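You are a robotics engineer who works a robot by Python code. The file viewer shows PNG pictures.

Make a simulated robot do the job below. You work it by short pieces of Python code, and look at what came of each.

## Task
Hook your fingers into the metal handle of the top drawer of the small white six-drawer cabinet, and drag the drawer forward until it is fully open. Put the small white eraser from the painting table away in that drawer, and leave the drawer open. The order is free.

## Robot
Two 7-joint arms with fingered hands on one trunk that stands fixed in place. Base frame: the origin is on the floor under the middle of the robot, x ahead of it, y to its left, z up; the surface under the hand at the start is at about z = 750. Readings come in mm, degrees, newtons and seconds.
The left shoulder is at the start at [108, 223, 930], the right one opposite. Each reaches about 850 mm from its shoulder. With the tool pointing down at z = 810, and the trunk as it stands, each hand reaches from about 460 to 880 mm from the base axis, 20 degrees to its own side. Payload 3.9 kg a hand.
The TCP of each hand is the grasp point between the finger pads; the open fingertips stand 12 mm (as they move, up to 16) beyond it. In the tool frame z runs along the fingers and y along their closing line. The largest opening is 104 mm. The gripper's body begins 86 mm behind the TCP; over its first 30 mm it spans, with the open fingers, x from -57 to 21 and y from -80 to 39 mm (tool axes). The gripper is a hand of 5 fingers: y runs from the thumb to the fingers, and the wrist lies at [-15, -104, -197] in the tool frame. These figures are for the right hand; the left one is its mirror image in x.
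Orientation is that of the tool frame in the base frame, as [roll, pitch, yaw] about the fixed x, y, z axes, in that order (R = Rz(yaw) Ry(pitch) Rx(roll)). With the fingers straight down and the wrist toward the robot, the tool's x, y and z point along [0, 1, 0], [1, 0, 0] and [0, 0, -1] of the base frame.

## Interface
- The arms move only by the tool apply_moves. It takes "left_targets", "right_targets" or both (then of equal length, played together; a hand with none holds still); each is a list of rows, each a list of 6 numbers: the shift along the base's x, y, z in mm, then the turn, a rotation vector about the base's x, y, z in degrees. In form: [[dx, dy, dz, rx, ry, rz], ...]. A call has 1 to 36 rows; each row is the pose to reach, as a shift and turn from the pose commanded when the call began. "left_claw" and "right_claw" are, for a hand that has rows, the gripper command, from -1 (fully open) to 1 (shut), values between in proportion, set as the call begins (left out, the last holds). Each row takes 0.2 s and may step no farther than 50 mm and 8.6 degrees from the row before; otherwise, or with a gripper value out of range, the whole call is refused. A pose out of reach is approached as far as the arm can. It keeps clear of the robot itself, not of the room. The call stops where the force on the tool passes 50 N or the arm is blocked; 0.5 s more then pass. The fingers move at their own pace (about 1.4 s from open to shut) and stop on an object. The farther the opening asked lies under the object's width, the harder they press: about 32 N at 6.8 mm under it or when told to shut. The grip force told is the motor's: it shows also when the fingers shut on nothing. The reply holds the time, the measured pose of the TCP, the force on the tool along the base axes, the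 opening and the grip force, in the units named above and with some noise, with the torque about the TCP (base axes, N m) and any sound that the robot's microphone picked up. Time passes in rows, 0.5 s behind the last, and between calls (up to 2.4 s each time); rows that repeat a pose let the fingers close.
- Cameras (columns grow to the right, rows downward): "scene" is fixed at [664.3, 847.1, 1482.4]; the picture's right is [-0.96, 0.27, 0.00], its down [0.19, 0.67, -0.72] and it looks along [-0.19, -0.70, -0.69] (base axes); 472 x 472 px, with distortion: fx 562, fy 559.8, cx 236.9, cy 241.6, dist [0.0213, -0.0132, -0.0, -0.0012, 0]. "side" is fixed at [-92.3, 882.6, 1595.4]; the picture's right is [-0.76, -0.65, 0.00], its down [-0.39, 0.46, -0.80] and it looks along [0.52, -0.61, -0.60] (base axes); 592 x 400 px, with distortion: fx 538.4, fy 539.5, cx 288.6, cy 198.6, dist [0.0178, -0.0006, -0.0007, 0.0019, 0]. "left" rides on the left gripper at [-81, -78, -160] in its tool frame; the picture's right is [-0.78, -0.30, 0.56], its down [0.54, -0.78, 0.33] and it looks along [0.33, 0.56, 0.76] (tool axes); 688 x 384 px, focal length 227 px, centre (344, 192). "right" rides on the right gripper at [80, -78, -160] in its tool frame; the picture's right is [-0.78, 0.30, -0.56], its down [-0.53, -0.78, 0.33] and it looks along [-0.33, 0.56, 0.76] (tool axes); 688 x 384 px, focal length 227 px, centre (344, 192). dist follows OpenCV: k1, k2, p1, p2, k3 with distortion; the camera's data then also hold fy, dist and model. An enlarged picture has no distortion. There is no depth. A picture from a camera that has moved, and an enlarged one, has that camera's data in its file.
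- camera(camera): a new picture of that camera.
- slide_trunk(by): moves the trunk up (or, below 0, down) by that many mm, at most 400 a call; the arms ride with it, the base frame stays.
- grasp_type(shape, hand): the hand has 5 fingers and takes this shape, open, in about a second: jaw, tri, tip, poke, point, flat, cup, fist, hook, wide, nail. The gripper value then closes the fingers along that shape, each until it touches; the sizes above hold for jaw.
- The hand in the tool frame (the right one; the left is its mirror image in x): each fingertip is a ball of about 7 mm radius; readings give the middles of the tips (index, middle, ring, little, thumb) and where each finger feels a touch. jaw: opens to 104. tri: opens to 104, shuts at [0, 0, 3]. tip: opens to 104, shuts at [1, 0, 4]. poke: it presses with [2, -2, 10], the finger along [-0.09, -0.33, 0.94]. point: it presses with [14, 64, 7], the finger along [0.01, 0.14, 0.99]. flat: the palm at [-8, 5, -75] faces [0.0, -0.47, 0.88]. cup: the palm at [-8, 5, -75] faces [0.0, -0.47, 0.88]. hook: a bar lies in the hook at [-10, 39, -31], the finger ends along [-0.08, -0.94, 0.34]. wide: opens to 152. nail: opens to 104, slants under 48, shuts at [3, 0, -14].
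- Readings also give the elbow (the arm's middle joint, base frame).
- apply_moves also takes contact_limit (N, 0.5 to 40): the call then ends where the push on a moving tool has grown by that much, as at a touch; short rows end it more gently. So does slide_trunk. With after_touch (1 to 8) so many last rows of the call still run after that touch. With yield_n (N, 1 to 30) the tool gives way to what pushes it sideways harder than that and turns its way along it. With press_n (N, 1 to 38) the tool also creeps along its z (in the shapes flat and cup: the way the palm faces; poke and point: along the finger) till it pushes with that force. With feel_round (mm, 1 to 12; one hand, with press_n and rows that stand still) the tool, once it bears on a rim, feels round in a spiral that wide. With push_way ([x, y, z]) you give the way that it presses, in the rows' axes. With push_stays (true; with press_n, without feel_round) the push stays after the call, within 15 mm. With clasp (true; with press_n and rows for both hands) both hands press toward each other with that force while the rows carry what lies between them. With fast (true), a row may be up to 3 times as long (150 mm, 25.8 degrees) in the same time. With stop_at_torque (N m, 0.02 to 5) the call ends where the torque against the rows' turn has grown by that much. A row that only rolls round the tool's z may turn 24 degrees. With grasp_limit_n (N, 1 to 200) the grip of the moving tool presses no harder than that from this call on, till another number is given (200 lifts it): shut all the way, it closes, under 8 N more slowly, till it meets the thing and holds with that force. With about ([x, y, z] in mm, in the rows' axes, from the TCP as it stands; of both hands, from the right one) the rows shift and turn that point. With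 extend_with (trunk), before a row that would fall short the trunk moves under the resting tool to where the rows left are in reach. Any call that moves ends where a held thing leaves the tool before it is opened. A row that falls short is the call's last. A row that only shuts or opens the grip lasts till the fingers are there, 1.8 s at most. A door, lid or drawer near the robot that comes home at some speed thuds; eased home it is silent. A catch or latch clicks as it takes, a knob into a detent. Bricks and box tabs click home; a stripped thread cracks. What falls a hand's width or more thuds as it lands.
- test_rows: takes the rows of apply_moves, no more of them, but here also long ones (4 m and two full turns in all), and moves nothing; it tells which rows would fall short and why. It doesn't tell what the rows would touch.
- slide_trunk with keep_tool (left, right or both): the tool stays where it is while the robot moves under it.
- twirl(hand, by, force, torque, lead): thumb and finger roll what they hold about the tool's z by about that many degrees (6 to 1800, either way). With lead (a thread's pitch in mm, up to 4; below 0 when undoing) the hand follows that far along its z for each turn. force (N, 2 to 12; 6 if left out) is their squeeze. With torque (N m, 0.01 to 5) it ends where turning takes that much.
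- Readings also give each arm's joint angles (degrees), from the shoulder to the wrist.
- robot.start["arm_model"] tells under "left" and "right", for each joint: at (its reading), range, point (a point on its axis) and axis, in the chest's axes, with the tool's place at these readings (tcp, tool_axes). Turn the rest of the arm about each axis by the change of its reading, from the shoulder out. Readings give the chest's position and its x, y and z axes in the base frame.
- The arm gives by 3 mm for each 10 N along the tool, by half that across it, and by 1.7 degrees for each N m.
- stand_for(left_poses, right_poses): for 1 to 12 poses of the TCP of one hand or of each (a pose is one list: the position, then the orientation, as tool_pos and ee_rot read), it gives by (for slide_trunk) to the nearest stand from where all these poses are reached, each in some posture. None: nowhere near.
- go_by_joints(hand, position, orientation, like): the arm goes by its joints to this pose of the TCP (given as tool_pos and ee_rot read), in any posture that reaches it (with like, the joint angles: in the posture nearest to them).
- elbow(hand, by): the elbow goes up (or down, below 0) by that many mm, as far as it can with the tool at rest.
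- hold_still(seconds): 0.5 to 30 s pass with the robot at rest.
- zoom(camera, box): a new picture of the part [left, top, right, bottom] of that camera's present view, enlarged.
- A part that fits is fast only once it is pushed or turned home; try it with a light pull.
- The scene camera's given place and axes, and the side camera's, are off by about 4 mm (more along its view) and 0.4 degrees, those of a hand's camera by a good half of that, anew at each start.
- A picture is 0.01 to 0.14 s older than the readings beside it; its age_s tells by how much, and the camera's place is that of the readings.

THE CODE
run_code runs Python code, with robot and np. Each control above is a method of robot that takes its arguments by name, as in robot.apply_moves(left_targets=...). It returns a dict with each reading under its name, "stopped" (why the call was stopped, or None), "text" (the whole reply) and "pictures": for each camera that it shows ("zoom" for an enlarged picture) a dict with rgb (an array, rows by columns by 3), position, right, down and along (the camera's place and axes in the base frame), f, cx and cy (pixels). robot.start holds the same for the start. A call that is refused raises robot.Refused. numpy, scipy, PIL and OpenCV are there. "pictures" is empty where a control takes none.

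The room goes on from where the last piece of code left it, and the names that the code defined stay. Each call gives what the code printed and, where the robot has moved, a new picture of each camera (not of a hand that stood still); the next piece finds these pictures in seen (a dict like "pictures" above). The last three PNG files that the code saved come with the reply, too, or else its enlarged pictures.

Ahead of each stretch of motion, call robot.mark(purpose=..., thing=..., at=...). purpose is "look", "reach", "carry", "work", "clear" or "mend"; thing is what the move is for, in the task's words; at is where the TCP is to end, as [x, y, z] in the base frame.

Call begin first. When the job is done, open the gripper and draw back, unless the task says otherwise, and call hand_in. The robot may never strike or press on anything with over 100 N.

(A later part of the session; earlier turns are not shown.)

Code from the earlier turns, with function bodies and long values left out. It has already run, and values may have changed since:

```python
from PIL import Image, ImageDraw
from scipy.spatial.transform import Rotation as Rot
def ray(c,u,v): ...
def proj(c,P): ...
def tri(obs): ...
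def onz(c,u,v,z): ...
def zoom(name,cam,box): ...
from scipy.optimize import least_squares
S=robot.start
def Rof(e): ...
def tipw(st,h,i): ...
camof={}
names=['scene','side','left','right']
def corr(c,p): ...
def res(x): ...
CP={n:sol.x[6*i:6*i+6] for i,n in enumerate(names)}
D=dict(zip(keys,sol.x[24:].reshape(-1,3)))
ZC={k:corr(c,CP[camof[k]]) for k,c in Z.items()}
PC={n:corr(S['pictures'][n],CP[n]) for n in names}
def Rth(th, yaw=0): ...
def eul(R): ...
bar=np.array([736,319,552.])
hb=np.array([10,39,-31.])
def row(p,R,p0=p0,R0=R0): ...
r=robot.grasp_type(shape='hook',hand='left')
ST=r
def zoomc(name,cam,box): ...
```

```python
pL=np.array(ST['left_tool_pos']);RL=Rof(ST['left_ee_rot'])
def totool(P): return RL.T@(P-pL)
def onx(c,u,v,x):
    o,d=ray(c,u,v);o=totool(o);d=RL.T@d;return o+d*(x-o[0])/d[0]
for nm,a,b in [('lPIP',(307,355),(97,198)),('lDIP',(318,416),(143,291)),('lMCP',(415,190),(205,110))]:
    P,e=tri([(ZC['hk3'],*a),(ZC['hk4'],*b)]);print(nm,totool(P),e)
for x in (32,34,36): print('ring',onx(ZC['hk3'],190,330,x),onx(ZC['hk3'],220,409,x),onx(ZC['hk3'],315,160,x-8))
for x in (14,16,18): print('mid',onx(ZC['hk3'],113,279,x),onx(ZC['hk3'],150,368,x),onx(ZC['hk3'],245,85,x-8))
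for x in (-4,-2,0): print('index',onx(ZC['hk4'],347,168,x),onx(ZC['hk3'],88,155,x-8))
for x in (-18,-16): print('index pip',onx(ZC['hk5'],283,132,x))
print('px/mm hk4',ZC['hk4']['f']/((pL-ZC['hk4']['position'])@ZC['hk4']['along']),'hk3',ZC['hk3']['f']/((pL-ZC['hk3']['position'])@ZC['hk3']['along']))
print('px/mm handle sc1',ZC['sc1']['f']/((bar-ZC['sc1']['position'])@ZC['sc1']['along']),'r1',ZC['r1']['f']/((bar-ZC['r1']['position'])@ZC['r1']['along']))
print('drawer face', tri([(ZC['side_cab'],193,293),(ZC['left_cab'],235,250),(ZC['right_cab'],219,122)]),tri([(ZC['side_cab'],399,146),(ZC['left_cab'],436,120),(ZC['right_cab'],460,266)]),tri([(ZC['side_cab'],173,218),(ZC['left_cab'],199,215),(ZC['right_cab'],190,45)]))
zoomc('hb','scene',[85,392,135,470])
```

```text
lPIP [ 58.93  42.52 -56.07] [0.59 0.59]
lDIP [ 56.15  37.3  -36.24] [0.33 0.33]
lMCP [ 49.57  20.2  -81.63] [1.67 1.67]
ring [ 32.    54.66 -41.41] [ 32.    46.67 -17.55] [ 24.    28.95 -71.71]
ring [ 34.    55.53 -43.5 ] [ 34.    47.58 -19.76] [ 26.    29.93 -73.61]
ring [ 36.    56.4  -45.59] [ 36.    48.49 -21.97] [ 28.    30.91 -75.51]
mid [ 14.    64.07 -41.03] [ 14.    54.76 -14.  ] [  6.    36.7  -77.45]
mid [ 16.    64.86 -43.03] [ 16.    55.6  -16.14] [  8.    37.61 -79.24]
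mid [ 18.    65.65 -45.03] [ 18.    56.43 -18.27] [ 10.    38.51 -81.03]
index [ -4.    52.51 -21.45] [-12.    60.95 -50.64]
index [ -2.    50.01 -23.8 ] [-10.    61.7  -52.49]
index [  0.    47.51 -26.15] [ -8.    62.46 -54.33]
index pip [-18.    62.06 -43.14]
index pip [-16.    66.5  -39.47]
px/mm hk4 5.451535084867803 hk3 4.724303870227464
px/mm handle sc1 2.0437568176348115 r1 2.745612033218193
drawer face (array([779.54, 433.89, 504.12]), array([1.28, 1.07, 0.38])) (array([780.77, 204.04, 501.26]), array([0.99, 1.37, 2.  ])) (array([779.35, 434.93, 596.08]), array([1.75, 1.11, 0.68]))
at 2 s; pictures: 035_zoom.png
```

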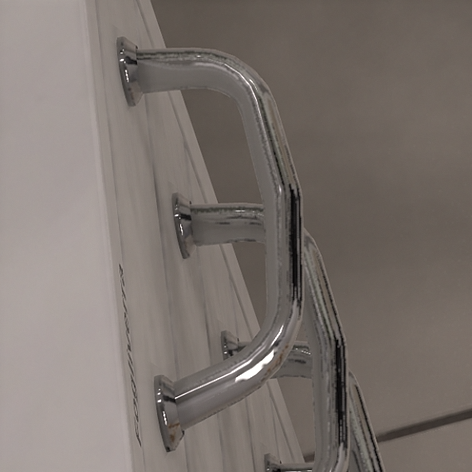

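```python
F={'little':[(43,20,-82),(52,42,-56),(50,37.5,-36.5),(47.3,25.4,-27.2)],
'ring':[(27,30,-75),(29.5,56,-46),(29,48.5,-22),(28.3,34.2,-12.4)],
'middle':[(8,37,-79),(10,65,-45),(10,56,-17.5),(10,39.2,-8.6)],
'index':[(-10,35,-82),(-10,61,-50),(-9,50,-24),(-7.6,34.2,-16.3)],
'thumb':[(-30,-10,-100),(-42,18,-72),(-48,35,-55),(-51.1,47.5,-42.1)]}
FP=[];FR=[];FN=[]
for n,j in F.items():
    j=np.array(j,float);rr={'little':[8.5,8,7.2,7],'thumb':[12,10,9,8]}.get(n,[9.5,9,8,7.3])
    for i in range(3):
        for t in np.linspace(0,1,7):
            FP.append(j[i]+(j[i+1]-j[i])*t);FR.append(rr[i]+(rr[i+1]-rr[i])*t);FN.append(n)
FP=np.array(FP);FR=np.array(FR);FN=np.array(FN)
hl=np.array([(779,264),(765,266),(752,271),(743,281),(739,297),(736,319),(739,341),(743,357),(752,367),(765,372),(779,374)],float)
H=np.vstack([np.c_[np.linspace(hl[i],hl[i+1],8),np.full(8,552.)] for i in range(10)])
from scipy.spatial import cKDTree
HT=cKDTree(H)
def clr(p,R,detail=False):
    W=p+FP@R.T
    dh=HT.query(W)[0]-FR-5.5
    df=np.hypot(np.maximum(779.5-W[:,0],0),np.maximum(W[:,2]-619,0))-FR
    if detail: return {n:round(float(dh[FN==n].min()),1) for n in F},round(float(df.min()),1)
    return min(dh.min(),df.min())
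def Rh(th,yaw,roll=0): return Rot.from_euler('x',roll,degrees=True).as_matrix()@Rth(th,yaw)
out=[]
for th in (45,50,55,60,65,70):
  for yaw in (0,-8,-12,-16,-20,-25):
    R=Rh(th,yaw);best=None
    for yo in (-4,-2,0,2,4):
        c=np.array([20,39,-31.]);pc=bar+[0,yo,0]-R@c
        path=[]
        for dz in range(30,-1,-3):
            xs=np.arange(5,32,1.0);v=[clr(pc+[x,0,dz],R) for x in xs] if dz<30 else None
            if v: path.append((dz,xs[np.argmax(v)],max(v)))
        m=min(q[2] for q in path if q[0]<=15)
        if best is None or m>best[0]: best=(m,yo,path)
    print(th,yaw,round(best[0],1),best[1],[(q[0],int(q[1]),round(float(q[2]),1)) for q in best[2] if q[0] in(18,12,6,0)])
```

```text
45 0 -4.9 -4 [(18, 17, -3.8), (12, 18, -4.9), (6, 18, -4.5), (0, 18, -4.1)]
45 -8 -2.4 -4 [(18, 17, -1.5), (12, 17, -2.4), (6, 17, -1.8), (0, 17, -1.5)]
45 -12 -0.8 -4 [(18, 17, -0.5), (12, 17, -0.7), (6, 17, -0.5), (0, 16, -0.3)]
45 -16 -0.5 2 [(18, 17, -0.4), (12, 18, -0.5), (6, 17, 0.2), (0, 17, 0.5)]
45 -20 -0.5 4 [(18, 19, -0.3), (12, 19, -0.5), (6, 18, -0.3), (0, 18, 0.7)]
45 -25 -1.2 4 [(18, 20, -1.2), (12, 21, -1.2), (6, 20, -0.8), (0, 20, -0.2)]
50 0 -4.5 -4 [(18, 17, -3.3), (12, 18, -3.8), (6, 18, -4.0), (0, 18, -4.5)]
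50 -8 -2.2 -4 [(18, 16, -1.0), (12, 17, -1.2), (6, 17, -1.2), (0, 18, -2.2)]
50 -12 -0.6 -4 [(18, 16, 0.1), (12, 17, -0.2), (6, 17, -0.2), (0, 17, -0.6)]
50 -16 -0.2 -2 [(18, 17, -0.1), (12, 18, -0.2), (6, 18, -0.2), (0, 17, 0.0)]
50 -20 -0.1 2 [(18, 19, -0.1), (12, 19, -0.1), (6, 19, -0.1), (0, 18, 0.4)]
50 -25 -1.0 4 [(18, 20, -0.1), (12, 20, -1.0), (6, 20, -0.4), (0, 20, -0.1)]
55 0 -4.5 -4 [(18, 17, -2.5), (12, 18, -3.3), (6, 18, -3.6), (0, 19, -4.5)]
55 -8 -2.5 -4 [(18, 16, -0.2), (12, 17, -0.7), (6, 17, -0.7), (0, 18, -2.5)]
55 -12 -1.0 -4 [(18, 16, 1.0), (12, 17, 0.2), (6, 17, 0.2), (0, 18, -1.0)]
55 -16 0.2 -2 [(18, 17, 1.1), (12, 18, 0.3), (6, 18, 0.3), (0, 18, 0.2)]
55 -20 0.4 2 [(18, 18, 1.1), (12, 19, 0.4), (6, 19, 0.4), (0, 19, 0.4)]
55 -25 -0.1 4 [(18, 19, 0.2), (12, 20, -0.1), (6, 20, 0.0), (0, 20, 0.1)]
60 0 -4.9 -4 [(18, 17, -1.7), (12, 18, -2.7), (6, 18, -3.2), (0, 20, -4.9)]
60 -8 -2.9 -4 [(18, 16, 0.8), (12, 17, -0.1), (6, 17, -0.4), (0, 19, -2.9)]
60 -12 -1.7 -4 [(18, 16, 1.8), (12, 17, 0.8), (6, 17, 0.8), (0, 19, -1.7)]
60 -16 -0.2 -4 [(18, 17, 1.1), (12, 18, 0.2), (6, 19, -0.2), (0, 19, -0.2)]
60 -20 0.3 0 [(18, 18, 1.8), (12, 19, 0.9), (6, 19, 0.9), (0, 19, 0.3)]
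60 -25 0.3 4 [(18, 19, 1.3), (12, 20, 0.3), (6, 20, 0.3), (0, 20, 0.3)]
65 0 -5.2 -4 [(18, 17, -1.2), (12, 18, -2.2), (6, 18, -3.0), (0, 21, -5.2)]
65 -8 -3.6 -4 [(18, 16, 1.4), (12, 17, 0.4), (6, 17, -0.4), (0, 21, -3.6)]
65 -12 -2.5 -4 [(18, 16, 2.3), (12, 17, 1.3), (6, 17, 0.7), (0, 20, -2.5)]
65 -16 -1.4 -4 [(18, 17, 2.0), (12, 18, 0.8), (6, 19, 0.4), (0, 20, -1.4)]
65 -20 -1.4 -2 [(18, 17, 1.6), (12, 18, 0.5), (6, 19, 0.4), (0, 18, -1.4)]
65 -25 -1.6 4 [(18, 18, 1.3), (12, 19, 0.3), (6, 19, -0.1), (0, 20, -1.6)]
70 0 -6.5 -4 [(18, 16, -0.9), (12, 17, -1.9), (6, 18, -3.0), (0, 21, -6.5)]
70 -8 -4.6 -4 [(18, 15, 1.7), (12, 16, 0.7), (6, 18, -1.3), (0, 21, -4.6)]
70 -12 -3.6 -4 [(18, 15, 2.6), (12, 16, 1.6), (6, 17, -0.3), (0, 21, -3.6)]
70 -16 -3.2 -2 [(18, 15, 2.8), (12, 17, 1.7), (6, 18, 0.7), (0, 20, -3.2)]
70 -20 -3.2 -4 [(18, 17, 1.5), (12, 18, -0.3), (6, 19, -0.5), (0, 17, -3.2)]
70 -25 -3.3 2 [(18, 17, 1.3), (12, 18, -0.1), (6, 19, -0.7), (0, 17, -3.3)]
at 2 s; pictures: none, as the robot has not moved
```

```python
out=[]
c=np.array([20,39,-31.])
for th in (54,58,62,66):
  for yaw in (-10,-14,-18,-22):
   for roll in (-5,0,5,10,15):
    R=Rh(th,yaw,roll)
    tips=np.array([F[n][3] for n in ['index','middle','ring']])
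    for yo in (-10,-7,-4,-1,2):
        pc=bar+[0,yo,0]-R@c
        zt=(pc+tips@R.T)[:,2].mean()
        pc=pc+[0,0,552-zt]   # tips level with the bar
        path=[]
        for dz in (4,0,-4,-8,-10):
            xs=np.arange(12,25,0.5);v=[clr(pc+[x,0,dz],R) for x in xs]
            path.append((dz,xs[np.argmax(v)],round(float(max(v)),1)))
        out.append((min(q[2] for q in path),th,yaw,roll,yo,pc.round(1).tolist(),[(q[0],float(q[1]),q[2]) for q in path]))
out.sort(key=lambda o:-o[0])
for o in out[:15]: print(o)
print([o for o in out if o[3]==0][:5])
```

```text
(1.5, 62, -14, 10, 2, [740.0, 308.2, 513.6], [(4, 16.0, 2.6), (0, 16.0, 2.2), (-4, 16.5, 1.9), (-8, 17.0, 1.6), (-10, 17.0, 1.5)])
(1.5, 62, -18, 5, 2, [738.4, 303.5, 513.9], [(4, 17.5, 2.1), (0, 17.5, 1.7), (-4, 18.0, 1.7), (-8, 18.0, 1.7), (-10, 18.0, 1.5)])
(1.2, 58, -14, 5, -1, [736.6, 301.6, 514.4], [(4, 16.5, 1.6), (0, 16.5, 1.5), (-4, 16.5, 1.5), (-8, 16.5, 1.4), (-10, 16.5, 1.2)])
(1.1, 58, -14, 10, -1, [736.6, 306.1, 514.2], [(4, 16.5, 1.6), (0, 16.5, 1.6), (-4, 16.5, 1.6), (-8, 16.5, 1.5), (-10, 17.0, 1.1)])
(1.1, 58, -14, 10, 2, [736.6, 309.1, 514.2], [(4, 16.0, 2.1), (0, 16.0, 1.8), (-4, 16.5, 1.2), (-8, 17.0, 1.1), (-10, 17.0, 1.1)])
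(1.1, 58, -18, 5, 2, [735.2, 304.6, 514.5], [(4, 17.5, 1.5), (0, 17.5, 1.2), (-4, 18.0, 1.1), (-8, 18.0, 1.1), (-10, 18.0, 1.1)])
(1.1, 58, -18, 10, 2, [735.2, 309.2, 514.3], [(4, 17.5, 1.6), (0, 17.5, 1.4), (-4, 17.5, 1.3), (-8, 18.0, 1.1), (-10, 18.0, 1.1)])
(1.1, 62, -14, 5, -1, [740.0, 300.8, 513.9], [(4, 16.5, 2.1), (0, 16.5, 2.1), (-4, 16.5, 1.8), (-8, 17.0, 1.6), (-10, 17.5, 1.1)])
(1.1, 62, -14, 10, -1, [740.0, 305.2, 513.6], [(4, 16.5, 2.1), (0, 16.5, 2.1), (-4, 16.5, 1.8), (-8, 17.0, 1.6), (-10, 17.5, 1.1)])
(1.1, 62, -18, 10, 2, [738.4, 308.0, 513.7], [(4, 17.5, 2.2), (0, 17.5, 1.9), (-4, 18.0, 1.7), (-8, 18.0, 1.5), (-10, 18.5, 1.1)])
(1.0, 58, -14, 5, 2, [736.6, 304.6, 514.4], [(4, 16.0, 2.1), (0, 16.5, 1.4), (-4, 17.0, 1.1), (-8, 17.0, 1.1), (-10, 17.0, 1.0)])
(1.0, 58, -14, 15, 2, [736.6, 313.8, 514.2], [(4, 16.0, 2.1), (0, 16.0, 2.1), (-4, 16.5, 1.6), (-8, 17.0, 1.0), (-10, 17.0, 1.0)])
(1.0, 66, -14, 10, 2, [743.2, 307.3, 513.2], [(4, 15.5, 2.9), (0, 16.0, 2.7), (-4, 16.5, 2.2), (-8, 17.0, 1.7), (-10, 17.5, 1.0)])
(0.9, 54, -18, 10, 2, [731.9, 310.3, 515.1], [(4, 17.5, 1.0), (0, 17.5, 0.9), (-4, 17.5, 0.9), (-8, 17.5, 1.1), (-10, 17.5, 1.1)])
(0.9, 62, -14, 5, 2, [740.0, 303.8, 513.9], [(4, 16.0, 2.6), (0, 16.5, 2.1), (-4, 17.0, 1.6), (-8, 17.0, 1.3), (-10, 17.5, 0.9)])
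[(0.8, 58, -18, 0, 2, [735.2, 300.2, 515.0], [(4, 17.5, 1.6), (0, 18.0, 1.1), (-4, 18.0, 1.1), (-8, 18.0, 1.1), (-10, 18.0, 0.8)]), (0.8, 58, -22, 0, 2, [733.7, 300.4, 515.0], [(4, 19.0, 1.1), (0, 19.5, 0.8), (-4, 19.5, 0.8), (-8, 19.5, 0.8), (-10, 19.5, 0.8)]), (0.7, 54, -18, 0, 2, [731.9, 301.3, 515.7], [(4, 17.5, 1.1), (0, 18.0, 0.7), (-4, 18.0, 0.7), (-8, 18.0, 0.7), (-10, 17.5, 0.7)]), (0.6, 54, -14, 0, -1, [733.3, 298.1, 515.7], [(4, 16.5, 1.1), (0, 17.0, 0.6), (-4, 16.5, 0.7), (-8, 16.5, 0.9), (-10, 16.5, 0.8)]), (0.6, 58, -18, 0, -1, [735.2, 297.2, 515.0], [(4, 18.0, 1.1), (0, 18.5, 0.6), (-4, 18.0, 0.7), (-8, 18.0, 0.8), (-10, 18.0, 0.7)])]
at 2 s; pictures: none, as the robot has not moved
```

```python
from scipy.spatial.transform import Slerp
RH=Rh(62,-16,7)
pc=bar+[0,1.5,0]-RH@c
pc=pc+[0,0,552-(pc+tips@RH.T)[:,2].mean()]
for dz in (22,12,4,0,-4,-8,-10,-12,-14):
    xs=np.arange(10,25,0.25);v=[clr(pc+[x,0,dz],RH) for x in xs];x=xs[np.argmax(v)]
    print(dz,(pc+[x,0,dz]),clr(pc+[x,0,dz],RH,True))
def bez(Ps,t):
    Ps=[np.array(p,float) for p in Ps]
    while len(Ps)>1: Ps=[a+(b-a)*t for a,b in zip(Ps,Ps[1:])]
    return Ps[0]
def ease(t): return 0.25*t+0.75*(3*t*t-2*t**3)
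def curve(Ps,Ra,Rb,n,rend=1.0,rstart=0.0):
    T=np.linspace(0,1,400);C=np.array([bez(Ps,t) for t in T])
    s=np.r_[0,np.cumsum(np.linalg.norm(np.diff(C,axis=0),axis=1))];s/=s[-1]
    sl=Slerp([0,1],Rot.from_matrix([Ra,Rb]));o=[]
    for i in range(1,n+1):
        u=ease(i/n);p=bez(Ps,np.interp(u,s,T))
        o.append((p,sl(ease(np.clip((i/n-rstart)/(rend-rstart),0,1))).as_matrix()))
    return o
def rows(path,p0,R0):
    rw=[[float(x) for x in row(p,R,p0,R0)] for p,R in path]
    a=np.vstack([np.zeros(6),rw]);d=np.diff(a,axis=0)
    print('max step',np.linalg.norm(d[:,:3],axis=1).max().round(1),np.linalg.norm(d[:,3:],axis=1).max().round(1))
    return rw
cmd={'left':(np.array([437.5,418.3,1026.]),Rth(0)),'right':(np.array([552.3,-7.5,953.]),Rth(0))}
pre=np.array([752.,pc[1],pc[2]+24])
path=curve([cmd['left'][0],[520,385,850],[735,308,650],pre],cmd['left'][1],RH,20,rend=0.8)
print([round(float(clr(p,R))) for p,R in path])
rw=rows(path,*cmd['left'])
print(robot.test_rows(left_targets=rw+[row(pre+[4,0,-34],RH,*cmd['left']),row(pre+[-150,0,-34],RH,*cmd['left']),row(pre+[-330,0,-34],RH,*cmd['left'])])['text'])
```

```text
22 [749.2  304.91 535.77] ({'little': 13.9, 'ring': 20.7, 'middle': 20.7, 'index': 9.2, 'thumb': 39.6}, 9.1)
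12 [754.2  304.91 525.77] ({'little': 7.9, 'ring': 19.5, 'middle': 19.3, 'index': 4.0, 'thumb': 29.8}, 4.1)
4 [755.95 304.91 517.77] ({'little': 4.7, 'ring': 19.0, 'middle': 18.7, 'index': 2.3, 'thumb': 23.8}, 2.4)
0 [756.2  304.91 513.77] ({'little': 3.8, 'ring': 17.8, 'middle': 18.6, 'index': 2.2, 'thumb': 21.4}, 2.1)
-4 [756.45 304.91 509.77] ({'little': 3.5, 'ring': 13.9, 'middle': 18.7, 'index': 2.1, 'thumb': 19.4}, 1.9)
-8 [756.45 304.91 505.77] ({'little': 2.8, 'ring': 10.0, 'middle': 15.6, 'index': 1.8, 'thumb': 18.0}, 1.9)
-10 [756.7  304.91 503.77] ({'little': 2.7, 'ring': 8.0, 'middle': 13.6, 'index': 1.7, 'thumb': 17.3}, 1.6)
-12 [757.2  304.91 501.77] ({'little': 1.7, 'ring': 5.9, 'middle': 11.6, 'index': 1.0, 'thumb': 16.5}, 1.1)
-14 [757.95 304.91 499.77] ({'little': 0.7, 'ring': 3.8, 'middle': 9.5, 'index': 0.2, 'thumb': 15.6}, 0.4)
[495, 481, 462, 440, 413, 383, 350, 316, 280, 244, 207, 171, 136, 102, 70, 43, 23, 13, 8, 6]
max step 40.8 5.4
left hand would fall short: row 19, 20, 21, 22 (row 19: joint 7 at its end (1 is at the shoulder); short by 14.0 mm and 0.0 degrees; another posture of the arm reaches the last pose; with extend_with the robot looks for a place from which the rows are in reach)
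left fingertips at the last pose, as now bent (base frame): [[420.0, 291.0, 542.0], [434.0, 305.0, 546.0], [433.0, 324.0, 545.0], [422.0, 348.0, 546.0], [392.0, 250.0, 562.0]]
at 2 s; pictures: scene, side
```

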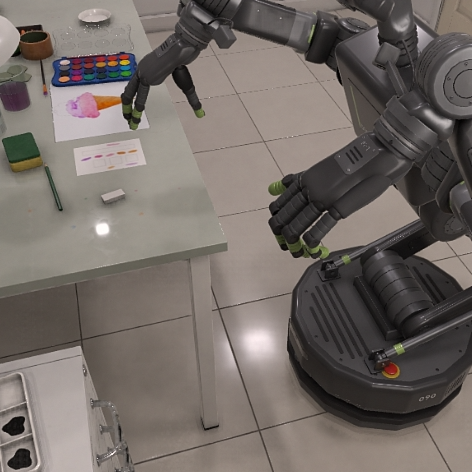

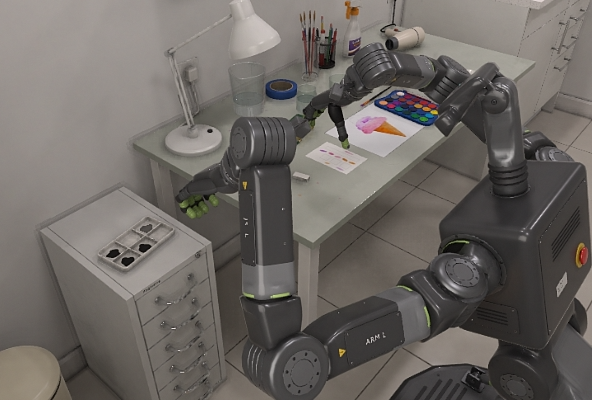

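```python
AM=S['arm_model']
chest_p=np.array(ST['chest position']);chest_R=np.array(ST['chest axes']).T
def fk(h,q,cp=None,cR=None):
    cp=chest_p if cp is None else cp;cR=chest_R if cR is None else cR
    m=AM[h];R=np.eye(3);t=np.zeros(3);pts=[]
    for i in range(7):
        a=np.array(m['axis'][i]);p=np.array(m['point'][i])
        pts.append(cp+cR@(R@p+t))
        Ri=Rot.from_rotvec(a/np.linalg.norm(a)*np.radians(q[i]-m['at'][i])).as_matrix()
        t=R@(p-Ri@p)+t;R=R@Ri
    return cp+cR@(R@np.array(m['tcp'])+t),cR@R@np.array(m['tool_axes']).T,np.array(pts)
print(fk('left',ST['left_joint angles']))
def ik(h,p,R,q0,w=0.01,cp=None,lim=True):
    rg=np.array(AM[h]['range'])
    def f(q):
        a,b,_=fk(h,q,cp)
        return np.r_[a-p,Rot.from_matrix(b@R.T).as_rotvec(degrees=True)*4,w*(q-q0)]
    s=least_squares(f,np.clip(q0,rg[:,0]+.1,rg[:,1]-.1),bounds=(rg[:,0],rg[:,1]) if lim else (-1e3,1e3),max_nfev=60)
    return s.x,np.linalg.norm(s.fun[:6])
q=np.array(ST['left_joint angles'])
for p,R in path:
    q,e=ik('left',p,R,q);print(q.round(0),round(e,1),fk('left',q)[2][3].round(0))
rng=np.random.default_rng(0);rg=np.array(AM['left']['range'])
sols=[]
for i in range(40):
    q,e=ik('left',pre+[4,0,-34],RH,rng.uniform(rg[:,0],rg[:,1]),w=0.001)
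    if e<1: sols.append(q)
for q in sorted(sols,key=lambda q:(q[5]>0,q[2])): print(q.round(0),fk('left',q)[2][3].round(0))
```

```text
(array([ 434.49,  415.78, 1028.28]), array([[-0.,  1.,  0.],
       [ 1.,  0.,  0.],
       [ 0.,  0., -1.]]), array([[ 107.85,  152.98,  929.3 ],
       [ 107.79,  222.48,  929.31],
       [ 134.27,  316.83,  936.04],
       [ 205.04,  533.4 ,  969.24],
       [ 249.98,  512.65, 1054.79],
       [ 330.02,  430.65, 1225.49],
       [ 363.06,  430.67, 1181.57]]))
[ 122.   76.  -44.  105.   89. -111.   26.] 0.0 [195. 537. 962.]
[ 119.   79.  -44.  108.   90. -105.   26.] 0.0 [179. 542. 955.]
[115.  84. -46. 112.  90. -96.  25.] 0.0 [158. 546. 948.]
[112.  88. -49. 116.  89. -85.  25.] 0.0 [133. 549. 943.]
[108.  92. -53. 120.  86. -73.  26.] 0.0 [111. 550. 941.]
[105.  95. -58. 123.  81. -60.  27.] 0.0 [ 95. 550. 941.]
[101.  97. -64. 125.  72. -46.  31.] 0.0 [ 90. 550. 941.]
[ 98.  96. -71. 125.  58. -35.  39.] 0.0 [ 95. 550. 939.]
[ 95.  93. -78. 124.  36. -25.  55.] 0.0 [111. 551. 933.]
[ 89.  89. -80. 120.   3. -20.  82.] 0.0 [135. 550. 922.]
[ 77.  83. -75. 114. -29. -21. 108.] 0.0 [161. 545. 901.]
[ 69.  76. -72. 107. -53. -23. 127.] 0.0 [185. 536. 871.]
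[ 66.  69. -72.  98. -72. -26. 141.] 0.0 [207. 523. 841.]
[ 66.  63. -74.  89. -86. -30. 152.] 0.0 [230. 506. 817.]
[ 66.  57. -77.  80. -95. -35. 160.] 0.0 [251. 486. 797.]
[  67.   51.  -80.   70. -101.  -39.  167.] 0.0 [271. 466. 781.]
[  67.   46.  -82.   62. -104.  -41.  171.] 0.0 [286. 446. 768.]
[  77.   42. -104.   56.  -90.  -51.  172.] 2.2 [320. 427. 785.]
[  75.   39. -104.   52.  -90.  -51.  172.] 7.1 [323. 415. 774.]
[  74.   38. -103.   50.  -90.  -51.  172.] 10.3 [325. 408. 767.]
[  69.   26. -101.   24. -103.  -56. -170.] [333. 349. 727.]
[  66.   26.  -86.   24. -117.  -53. -169.] [325. 350. 719.]
[  60.   25.  -56.   24. -147.  -48. -164.] [311. 343. 702.]
[  59.   24.  -53.   24. -151.  -48. -163.] [310. 342. 700.]
[  58.   23.  -45.   24. -160.  -47. -161.] [307. 338. 696.]
[  58.   23.  -41.   24. -164.  -47. -160.] [306. 336. 694.]
[  58.   23.  -41.   24. -164.  -47. -160.] [306. 336. 694.]
[  55.   13.    7.   24.  140.  -49. -146.] [304. 301. 678.]
[  55.   11.   22.   24.  123.  -52. -143.] [308. 290. 678.]
[  56.    9.   31.   24.  114.  -53. -142.] [311. 283. 679.]
[  63.    4.   70.   24.   73.  -62. -141.] [332. 262. 693.]
[  74.    6.  130.   24.   16.  -71. -151.] [364. 271. 729.]
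[  75.   24. -131.   25.  105.   62.   10.] [349. 341. 740.]
[  74.   24. -129.   25.  104.   61.   10.] [348. 341. 740.]
[ 65.  26. -81.  25.  59.  52.  12.] [322. 350. 716.]
[ 62.  25. -65.  25.  42.  49.  15.] [315. 347. 707.]
[ 60.  24. -55.  25.  32.  48.  17.] [311. 343. 701.]
[ 59.  24. -51.  25.  28.  48.  18.] [309. 342. 699.]
[ 57.  22. -38.  25.  13.  47.  21.] [305. 334. 692.]
[ 56.  21. -30.  25.   3.  47.  24.] [304. 330. 689.]
[ 55.  11.  19.  25. -54.  51.  36.] [307. 291. 678.]
[ 55.  11.  21.  25. -56.  51.  37.] [308. 290. 678.]
[ 59.   6.  50.  25. -87.  58.  39.] [321. 270. 684.]
at 2 s; pictures: none, as the robot has not moved
```

```python
qs=np.array(ST['left_joint angles'])
wp=np.array([715.,306,585])
for seed in ([72,40,-70,55,55,45,15],[80,45,-85,55,70,45,15],[65,40,-55,55,45,45,15]):
    qw,e=ik('left',wp,RH,np.array(seed,float));print('wp',qw.round(0),e,fk('left',qw)[2][3].round(0))
qw,e=ik('left',wp,RH,np.array([72,40,-70,55,55,45,15.]))
for t in np.linspace(0,1,11):
    p,R,J=fk('left',qs+(qw-qs)*t);print(round(t,1),p.round(0),eul(R).round(0),'elbow',J[3].round(0),'wrist',J[5].round(0),round(float(clr(p,R))))
q=qw
def follow(q,pa,Ra,pb,Rb,n,pr=True):
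    sl=Slerp([0,1],Rot.from_matrix([Ra,Rb]))
    for i in range(1,n+1):
        p=np.array(pa)+(np.array(pb)-np.array(pa))*i/n
        q,e=ik('left',p,sl(i/n).as_matrix(),q)
        if pr and (i%2==0 or i==n): J=fk('left',q)[2];print(p.round(0),q.round(0),round(e,1),'elb',J[3].round(0),'wr',J[5].round(0))
    return q
print('in');q=follow(q,wp,RH,[756,305,504],RH,2)
print('pull');q=follow(q,[756,305,504],RH,[430,305,504],RH,8)
print('up');q=follow(q,[430,305,504],RH,[450,300,620],RH,2)
RE=Rth(0,-75.4)
q=follow(q,[450,300,620],RH,[560,220,860],Rth(30,-45),8)
print('eraser');q=follow(q,[560,220,860],Rth(30,-45),[669,-66,840],RE,8);q=follow(q,[669,-66,840],RE,[669,-66,757],RE,2)
print('carry');q=follow(q,[669,-66,757],RE,[669,-66,820],RE,2);q=follow(q,[669,-66,820],RE,[620,320,800],Rth(0,-30),6);q=follow(q,[620,320,800],Rth(0,-30),[620,320,515],Rth(0,-30),4)
```

```text
wp [ 56.  48. -64.  69.  67.  35. -11.] 0.0038364979677947917 [251. 452. 744.]
wp [ 67.  50. -84.  69.  81.  43. -14.] 0.003284610967781543 [274. 460. 774.]
wp [ 48.  44. -48.  69.  51.  29.  -4.] 0.0033888377889252155 [234. 439. 718.]
0.0 [ 434.  416. 1028.] [180.  -0.  90.] elbow [205. 533. 969.] wrist [ 330.  431. 1225.] 507
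0.1 [ 508.  394. 1008.] [175.   3.  85.] elbow [224. 528. 959.] wrist [ 389.  431. 1194.] 456
0.2 [576. 374. 980.] [169.   6.  80.] elbow [241. 522. 944.] wrist [ 443.  430. 1151.] 403
0.3 [636. 358. 944.] [163.   7.  77.] elbow [255. 516. 926.] wrist [ 489.  428. 1098.] 352
0.4 [687. 346. 901.] [156.   8.  75.] elbow [267. 508. 905.] wrist [ 527.  424. 1036.] 302
0.5 [727. 337. 852.] [150.   7.  73.] elbow [275. 500. 881.] wrist [554. 419. 968.] 251
0.6 [754. 330. 799.] [144.   5.  72.] elbow [279. 492. 854.] wrist [569. 414. 894.] 200
0.7 [766. 324. 743.] [138.   3.  72.] elbow [279. 483. 827.] wrist [572. 407. 818.] 148
0.8 [764. 319. 688.] [132.  -0.  72.] elbow [274. 473. 799.] wrist [563. 399. 741.] 95
0.9 [747. 313. 634.] [126.  -3.  73.] elbow [265. 463. 771.] wrist [540. 391. 666.] 47
1.0 [715. 306. 585.] [120.  -7.  74.] elbow [251. 452. 744.] wrist [505. 381. 595.] 44
in
[756. 305. 504.] [ 64.  26. -76.  25.  54.  51.  12.] 0.0 elb [320. 350. 714.] wr [546. 380. 514.]
pull
[674. 305. 504.] [ 51.  43. -69.  58.  63.  47.  -7.] 0.0 elb [242. 430. 714.] wr [464. 380. 514.]
[593. 305. 504.] [ 39.  52. -66.  76.  69.  51. -18.] 0.0 elb [185. 468. 726.] wr [383. 380. 514.]
[512. 305. 504.] [ 28.  59. -66.  87.  72.  58. -25.] 0.0 elb [143. 493. 746.] wr [301. 380. 514.]
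[430. 305. 504.] [ 19.  64. -68.  94.  71.  68. -29.] 0.0 elb [112. 507. 767.] wr [220. 380. 514.]
up
[450. 300. 620.] [ 20.  79. -64. 118.  83.  63. -38.] 0.0 elb [117. 541. 852.] wr [240. 375. 630.]
[478. 280. 680.] [ 27.  90. -58. 128.  94.  44. -38.] 0.0 elb [121. 550. 911.] wr [280. 378. 720.]
[505. 260. 740.] [ 36.  94. -46. 132. 111.  21. -41.] 0.0 elb [118. 550. 944.] wr [327. 377. 808.]
[532. 240. 800.] [  3. 102.   3. 128. 136.   4. -48.] 0.0 elb [147. 542. 991.] wr [380. 373. 895.]
[560. 220. 860.] [ -7. 113.  24. 117. 147. -13. -44.] 0.0 elb [ 185.  521. 1042.] wr [437. 364. 979.]
eraser
[587. 148. 855.] [-20. 129.  37. 110. 152. -15. -43.] 0.0 elb [ 261.  468. 1085.] wr [492. 292. 997.]
[614.  77. 850.] [-28. 145.  45.  97. 156. -23. -43.] 0.0 elb [ 324.  398. 1103.] wr [ 547.  213. 1014.]
[642.   6. 845.] [-59. 147.  90.  87. 109. -49. -17.] 25.0 elb [389. 384. 981.] wr [ 581.  152. 1016.]
[669. -66. 840.] [-61. 147.  90.  90. 108. -43. -20.] 104.0 elb [391. 384. 971.] wr [571. 142. 997.]
[669. -66. 757.] [-66. 147.  85.  91. 105. -37. -22.] 102.1 elb [393. 384. 946.] wr [572. 140. 930.]
carry
[669. -66. 820.] [-64. 147.  90.  90. 106. -43. -21.] 102.8 elb [392. 384. 960.] wr [572. 141. 980.]
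[653.  63. 813.] [-61. 147.  90.  81. 104. -58. -13.] 11.3 elb [390. 384. 973.] wr [ 603.  171. 1006.]
[636. 191. 807.] [-59. 131.  87.  90. 100. -59.  -5.] 0.0 elb [333. 458. 972.] wr [ 573.  276. 1004.]
[620. 320. 800.] [-58. 115.  86.  93.  97. -60.  -2.] 0.0 elb [263. 510. 961.] wr [537. 385. 997.]
[620. 320. 658.] [-66. 117.  71.  92.  93. -38.  -2.] 0.0 elb [271. 507. 934.] wr [537. 385. 855.]
[620. 320. 515.] [-66. 132.  39.  80. 130.  -7. -29.] 0.0 elb [338. 457. 929.] wr [537. 385. 712.]
at 2 s; pictures: none, as the robot has not moved
```

```python
robot.mark(purpose='reach',thing='metal handle of the top drawer',at=[756,305,504])
wp=np.array([718.,305,578])
qw,e=ik('left',wp,RH,np.array([60,46,-68,66,66,38,-8.]))
r=robot.go_by_joints(hand='left',position=wp.tolist(),orientation=eul(RH).tolist(),like=qw.tolist())
print(r['text'])
cmd['left']=(wp,RH)
```

```text
time: 6.3
left_tool_pos: [717.9, 305.9, 578.4]
left_ee_rot: [120.0, -6.6, 73.6]
left_force: [-1.0, 0.2, 0.0]
left_moment: [0.01, 0.0, 0.0]
left_opening: 40.2
left_finger_force: 0.0
left_shape: hook
left_fingertips: [[-8.9, 33.4, -15.5], [10.7, 37.3, -11.0], [27.4, 30.8, -16.2], [46.8, 21.4, -31.0], [-49.8, 47.5, -41.5]]
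left_joint angles: [55.7, 46.9, -64.1, 67.6, 66.0, 35.2, -9.9]
left_elbow: [251.7, 450.6, 742.9]
right_tool_pos: [552.1, -7.4, 953.0]
right_ee_rot: [-179.9, 0.2, 90.1]
right_force: [0.5, 0.1, -0.6]
right_moment: [0.0, 0.02, -0.01]
right_opening: 103.5
right_finger_force: 0.0
right_shape: jaw
right_fingertips: [[6.3, 58.3, 3.0], [-10.8, 58.9, 4.3], [-27.6, 57.9, 0.2], [-43.6, 56.8, -18.6], [0.8, -58.7, 1.9]]
right_joint angles: [128.1, 16.9, -70.2, 96.3, -107.4, 105.3, -106.1]
right_elbow: [408.9, -297.0, 1032.0]
trunk travel left (down, up): [-75.0, 316.0]
chest position: [73.4, 0.8, 942.3]
chest axes: [[0.9372, -0.0005, -0.3488], [0.0, 1.0, -0.0014], [0.3488, 0.0013, 0.9372]]
at 6 s; pictures: scene, left, side
```

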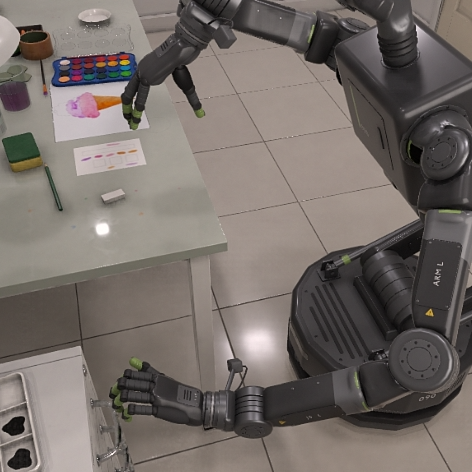

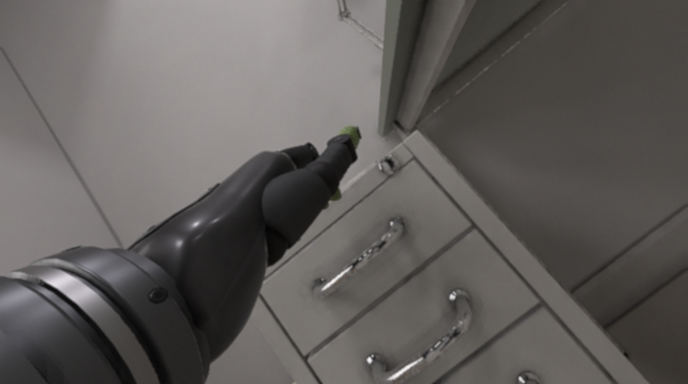

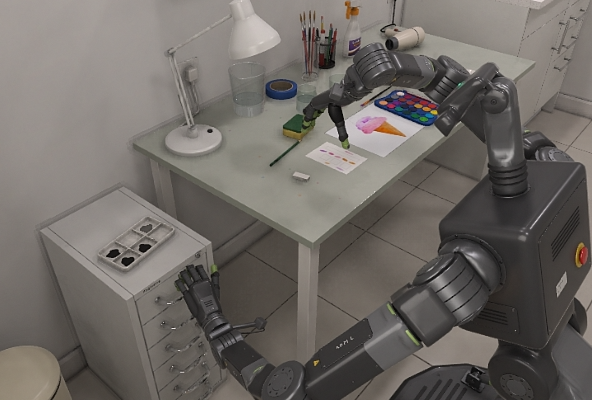

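```python
ST2=r
def handcorr(c,h,st):
    # apply the start-fitted mount correction in the tool frame
    R0=Rof(S[h+'_ee_rot']);R1=Rof(st[h+'_ee_rot']);M=R1@R0.T
    return corr(c,np.r_[M@CP[h][:3],M@CP[h][3:]])
def show(c,P,fn,rad=2):
    im=Image.fromarray(c['rgb']).convert('RGB');d=ImageDraw.Draw(im)
    for p in P:
        u,v=proj(c,p);d.ellipse([u-rad,v-rad,u+rad,v+rad],outline=(255,0,0))
    im.save(fn)
c1=handcorr(zoom('l3','left',[290,140,470,320]),'left',ST2)
tp=[tipw(ST2,'left',i) for i in range(5)]
show(c1,list(H[::4])+[D['lock'],D['f2L'],D['f2R']]+tp,'a.png')
c2=zoomc('sc3','scene',[80,350,190,460]);show(c2,list(H[::4])+tp,'b.png')
c3=zoomc('s4','side',[145,255,245,330]);show(c3,list(H[::4])+tp,'c.png')
```

```text
at 6 s; pictures: a.png, b.png, c.png
```

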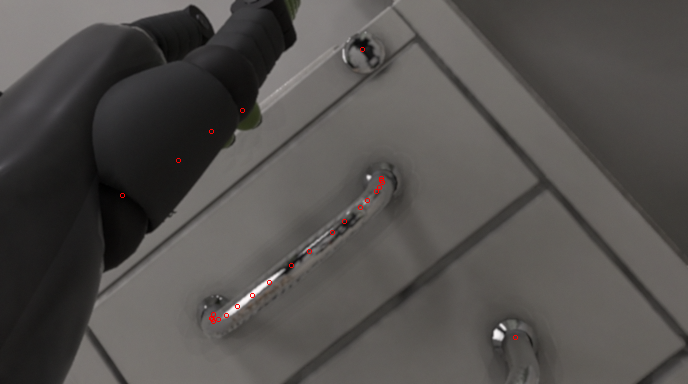

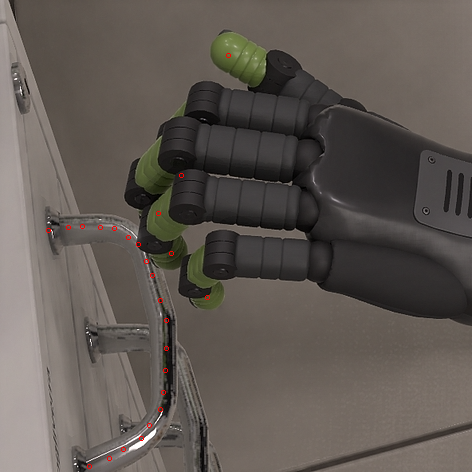

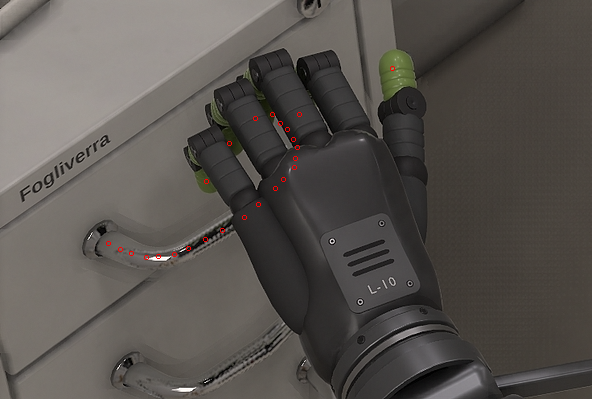

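```python
pL=np.array(ST2['left_tool_pos']);RL=Rof(ST2['left_ee_rot'])
c4=zoomc('sc4','scene',[100,360,165,430])
c5=zoomc('s5','side',[168,260,228,300])
c6=zoom('r5','right',[110,70,220,150]);c6=corr(c6,CP['right'])
```

```text
at 6 s; pictures: 043_zoom.png, 044_zoom.png, 045_zoom.png
```

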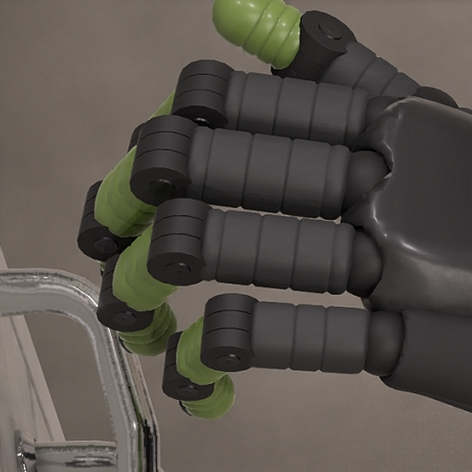

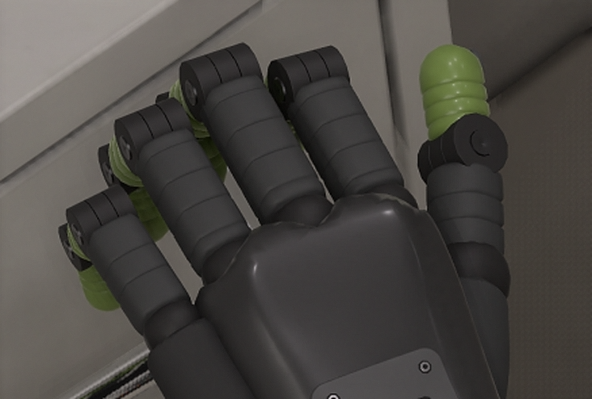

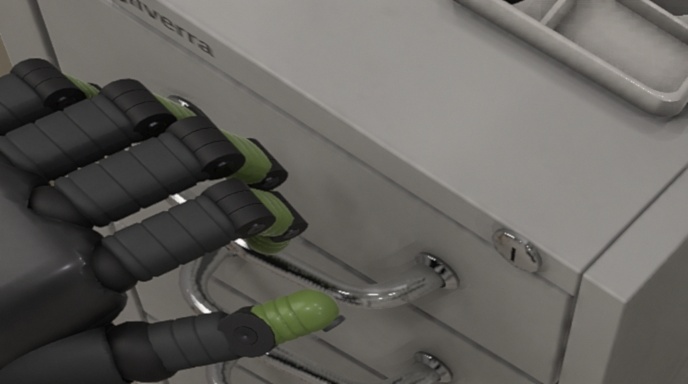

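```python
for nm,a,b in [('lPIP',(229,359),(76,230)),('lDIP',(188,390),(68,247)),('rPIP',(178,270),(124,143)),('rDIP',(124,320),(105,168)),('mPIP',(161,187),(188,88)),('mDIP',(105,245),(163,105)),('iPIP',(203,122),(276,87))]:
    P,e=tri([(c4,*a),(c5,*b)]);print(nm,totool(P),e)
for nm,a,x in [('lPIP',(65,98),45),('rPIP',(152,125),22),('mPIP',(226,167),2),('mDIP',(270,180),3),('iPIP',(255,225),-17),('iDIP',(293,232),-16)]:
    print(nm,onx(c6,*a,x))
print([proj(c4,p).round(0).tolist() for p in tp],[proj(c5,p).round(0).tolist() for p in tp],[proj(c6,p).round(0).tolist() for p in tp])
print('px/mm',c4['f']/((pL-c4['position'])@c4['along']))
```

```text
lPIP [ 57.6   44.26 -56.23] [0.29 0.29]
lDIP [ 54.57  35.76 -37.03] [0.22 0.22]
rPIP [ 38.71  59.24 -48.28] [0.45 0.45]
rDIP [ 36.93  48.2  -23.01] [0.6 0.6]
mPIP [ 18.3   66.89 -44.61] [0.14 0.14]
mDIP [ 18.5   57.66 -19.87] [1.64 1.64]
iPIP [ -2.73  61.73 -49.37] [0.34 0.34]
lPIP [ 45.    42.61 -53.92]
rPIP [ 22.    58.6  -49.78]
mPIP [  2.    61.2  -40.17]
mDIP [  3.    49.94 -14.64]
iPIP [-17.    52.31 -40.24]
iDIP [-16.    42.98 -17.46]
[[168.0, 207.0], [131.0, 268.0], [151.0, 331.0], [209.0, 400.0], [242.0, 20.0]] [[272.0, 166.0], [192.0, 172.0], [144.0, 220.0], [101.0, 289.0], [445.0, 80.0]] [[271.0, 231.0], [247.0, 183.0], [192.0, 158.0], [100.0, 131.0], [314.0, 305.0]]
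px/mm 3.8167175383290544
at 6 s; pictures: none, as the robot has not moved
```

```python
F={'little':[(43,20,-82),(51.3,43.5,-55.5),(48.8,35.5,-37),(46.8,21.4,-31)],
'ring':[(27,30,-75),(30.5,58.5,-48.5),(29,47,-23),(27.4,30.8,-16.2)],
'middle':[(8,37,-79),(10.5,65.5,-44),(10.6,54.5,-18),(10.7,37.3,-11)],
'index':[(-10,35,-82),(-10.5,60,-48),(-9.5,49,-22.5),(-8.9,33.4,-15.5)],
'thumb':[(-30,-10,-100),(-42,18,-72),(-48,35,-55),(-49.8,47.5,-41.5)]}
FP=[];FR=[];FN=[]
for n,j in F.items():
    j=np.array(j,float);rr={'little':[8.5,7.5,6.8,6.6],'thumb':[12,10,9,8]}.get(n,[9.5,8.5,7.5,7.0])
    for i in range(3):
        for t in np.linspace(0,1,7):
            FP.append(j[i]+(j[i+1]-j[i])*t);FR.append(rr[i]+(rr[i+1]-rr[i])*t);FN.append(n)
FP=np.array(FP);FR=np.array(FR);FN=np.array(FN)
H[:,2]=551.5;HT=cKDTree(H);bar=np.array([736,319,551.5])
tips=np.array([F[n][3] for n in ['index','middle','ring']])
out=[]
for th in (58,62,66,70):
  for yaw in (-16,-20,-24,-28):
   for roll in (0,5,10,15):
    R=Rh(th,yaw,roll)
    for yo in (-4,-1,2,5):
        pc=bar+[0,yo,0]-R@c
        pc=pc+[0,0,bar[2]-(pc+tips@R.T)[:,2].mean()]
        path=[]
        for dz in (4,0,-4,-8,-10):
            xs=np.arange(14,28,0.5);v=[clr(pc+[x,0,dz],R) for x in xs]
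            path.append((dz,xs[np.argmax(v)],round(float(max(v)),1)))
        out.append((min(q[2] for q in path),th,yaw,roll,yo,pc.round(1).tolist(),[(q[0],float(q[1]),q[2]) for q in path]))
out.sort(key=lambda o:-o[0])
for o in out[:15]: print(o)
print([o for o in out if o[2]==-16][:3])
```

```text
(2.1, 62, -20, 5, 2, [737.7, 303.5, 514.4], [(4, 19.0, 2.4), (0, 19.0, 2.2), (-4, 19.5, 2.1), (-8, 19.5, 2.1), (-10, 19.5, 2.1)])
(2.1, 66, -20, 5, 2, [740.9, 302.2, 514.2], [(4, 19.0, 3.0), (0, 19.0, 2.7), (-4, 19.5, 2.6), (-8, 19.5, 2.6), (-10, 20.0, 2.1)])
(2.0, 62, -24, 5, 5, [736.1, 306.4, 514.4], [(4, 20.0, 2.0), (0, 20.5, 2.0), (-4, 20.5, 2.0), (-8, 20.5, 2.0), (-10, 20.5, 2.0)])
(1.9, 66, -16, 5, -1, [742.5, 299.6, 514.1], [(4, 18.5, 2.3), (0, 19.0, 2.1), (-4, 18.5, 2.1), (-8, 19.0, 2.1), (-10, 19.0, 1.9)])
(1.9, 66, -24, 5, 5, [739.2, 305.0, 514.2], [(4, 20.0, 2.6), (0, 20.0, 2.2), (-4, 20.5, 2.2), (-8, 20.5, 2.2), (-10, 20.5, 1.9)])
(1.9, 70, -20, 5, 2, [744.0, 301.0, 514.1], [(4, 19.0, 3.6), (0, 19.0, 3.1), (-4, 19.5, 3.1), (-8, 20.0, 2.6), (-10, 20.5, 1.9)])
(1.7, 62, -24, 0, 5, [736.1, 302.0, 514.9], [(4, 20.0, 2.1), (0, 20.5, 1.9), (-4, 20.5, 2.0), (-8, 20.5, 2.0), (-10, 20.5, 1.7)])
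(1.7, 66, -24, 5, 2, [739.2, 302.0, 514.2], [(4, 20.5, 2.2), (0, 20.5, 2.0), (-4, 20.5, 1.7), (-8, 21.0, 1.7), (-10, 21.0, 1.7)])
(1.7, 70, -24, 5, 5, [742.3, 303.5, 514.1], [(4, 20.0, 3.0), (0, 20.0, 2.7), (-4, 20.5, 2.5), (-8, 20.5, 2.1), (-10, 21.0, 1.7)])
(1.6, 58, -20, 0, 2, [734.4, 300.3, 515.3], [(4, 19.0, 1.8), (0, 19.5, 1.6), (-4, 19.5, 1.6), (-8, 19.0, 1.6), (-10, 19.0, 1.7)])
(1.6, 58, -20, 5, 2, [734.4, 304.7, 514.8], [(4, 19.0, 1.7), (0, 19.5, 1.6), (-4, 19.5, 1.6), (-8, 19.0, 1.8), (-10, 19.0, 1.9)])
(1.6, 58, -24, 5, 5, [733.0, 307.8, 514.8], [(4, 20.5, 1.7), (0, 20.5, 1.6), (-4, 20.5, 1.7), (-8, 20.5, 1.7), (-10, 20.5, 1.7)])
(1.6, 58, -24, 10, 5, [733.0, 312.4, 514.7], [(4, 20.5, 1.7), (0, 20.5, 1.7), (-4, 20.5, 1.6), (-8, 20.5, 1.6), (-10, 20.5, 1.7)])
(1.6, 62, -20, 0, 2, [737.7, 299.1, 514.9], [(4, 19.0, 2.5), (0, 19.5, 2.1), (-4, 19.5, 2.1), (-8, 19.5, 2.1), (-10, 20.0, 1.6)])
(1.6, 62, -20, 10, 2, [737.7, 307.9, 514.1], [(4, 19.0, 2.6), (0, 19.0, 2.3), (-4, 19.5, 2.1), (-8, 19.5, 2.1), (-10, 19.5, 1.6)])
[(1.9, 66, -16, 5, -1, [742.5, 299.6, 514.1], [(4, 18.5, 2.3), (0, 19.0, 2.1), (-4, 18.5, 2.1), (-8, 19.0, 2.1), (-10, 19.0, 1.9)]), (1.6, 66, -16, 5, 2, [742.5, 302.6, 514.1], [(4, 19.0, 2.1), (0, 19.0, 1.8), (-4, 19.0, 1.9), (-8, 19.0, 1.9), (-10, 19.5, 1.6)]), (1.6, 66, -16, 10, -1, [742.5, 304.1, 513.8], [(4, 18.0, 2.8), (0, 19.0, 2.1), (-4, 19.0, 2.1), (-8, 19.0, 2.1), (-10, 19.5, 1.6)])]
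at 6 s; pictures: none, as the robot has not moved
```

```python
RH2=Rh(62,-20,5)
pre=np.array([753.5,303.5,531])
path=curve([wp,[745,304,556],pre],RH,RH2,6,rend=0.8)
print([round(float(clr(p,R)),1) for p,R in path])
rw=rows(path,*cmd['left'])
print(robot.test_rows(left_targets=rw+[row([757.2,303.5,504.4],RH2,*cmd['left']),row([600,303.5,504.4],RH2,*cmd['left']),row([420,303.5,504.4],RH2,*cmd['left'])])['text'])
def brief(r,h='left'):
    print('stopped:',r['stopped'])
    for k in ['tool_pos','ee_rot','force','moment','opening','finger_force','fingertips','joint angles','elbow']: print(' ',k,r[h+'_'+k])
    print(' chest',r['chest position'])
    std=('time','left_','right_','trunk travel','chest')
    for l in r['text'].split('\n'):
        if not l.startswith(std) or 'touch' in l: print(' *',l)
r=robot.apply_moves(left_targets=rw);brief(r)
cmd['left']=(pre,RH2)
tp=[tipw(r,'left',i) for i in range(5)]
c1=handcorr(zoom('l3','left',[250,110,430,290]),'left',r);show(c1,list(H[::4])+tp,'a.png')
c2=zoomc('sc3','scene',[80,385,160,465]);show(c2,list(H[::4])+tp,'b.png')
c3=corr(zoom('r5','right',[110,75,210,145]),CP['right']);show(c3,list(H[::4])+tp,'c.png')
```

```text
[38.5, 29.6, 20.4, 12.8, 7.8, 5.8]
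max step 13.3 1.3
every row is in reach
left fingertips at the last pose, as now bent (base frame): [[419.0, 292.0, 540.0], [431.0, 307.0, 543.0], [430.0, 327.0, 541.0], [420.0, 350.0, 541.0], [389.0, 256.0, 563.0]]
stopped: None
  tool_pos [752.6, 303.6, 531.7]
  ee_rot [120.0, -4.6, 70.0]
  force [0.4, -0.1, -1.3]
  moment [-0.02, 0.01, 0.0]
  opening 40.2
  finger_force 0.0
  fingertips [[-8.9, 33.4, -15.5], [10.7, 37.3, -11.0], [27.4, 30.8, -16.2], [46.8, 21.4, -31.0], [-49.8, 47.5, -41.5]]
  joint angles [64.2, 34.2, -75.3, 38.5, 52.7, 46.7, 13.2]
  elbow [306.9, 389.3, 730.4]
 chest [73.6, 0.7, 942.3]
 * left joints allow a turn about the tool's z of: [30.0, -260.0]
at 8 s; pictures: scene, left, side, a.png, b.png, c.png
```

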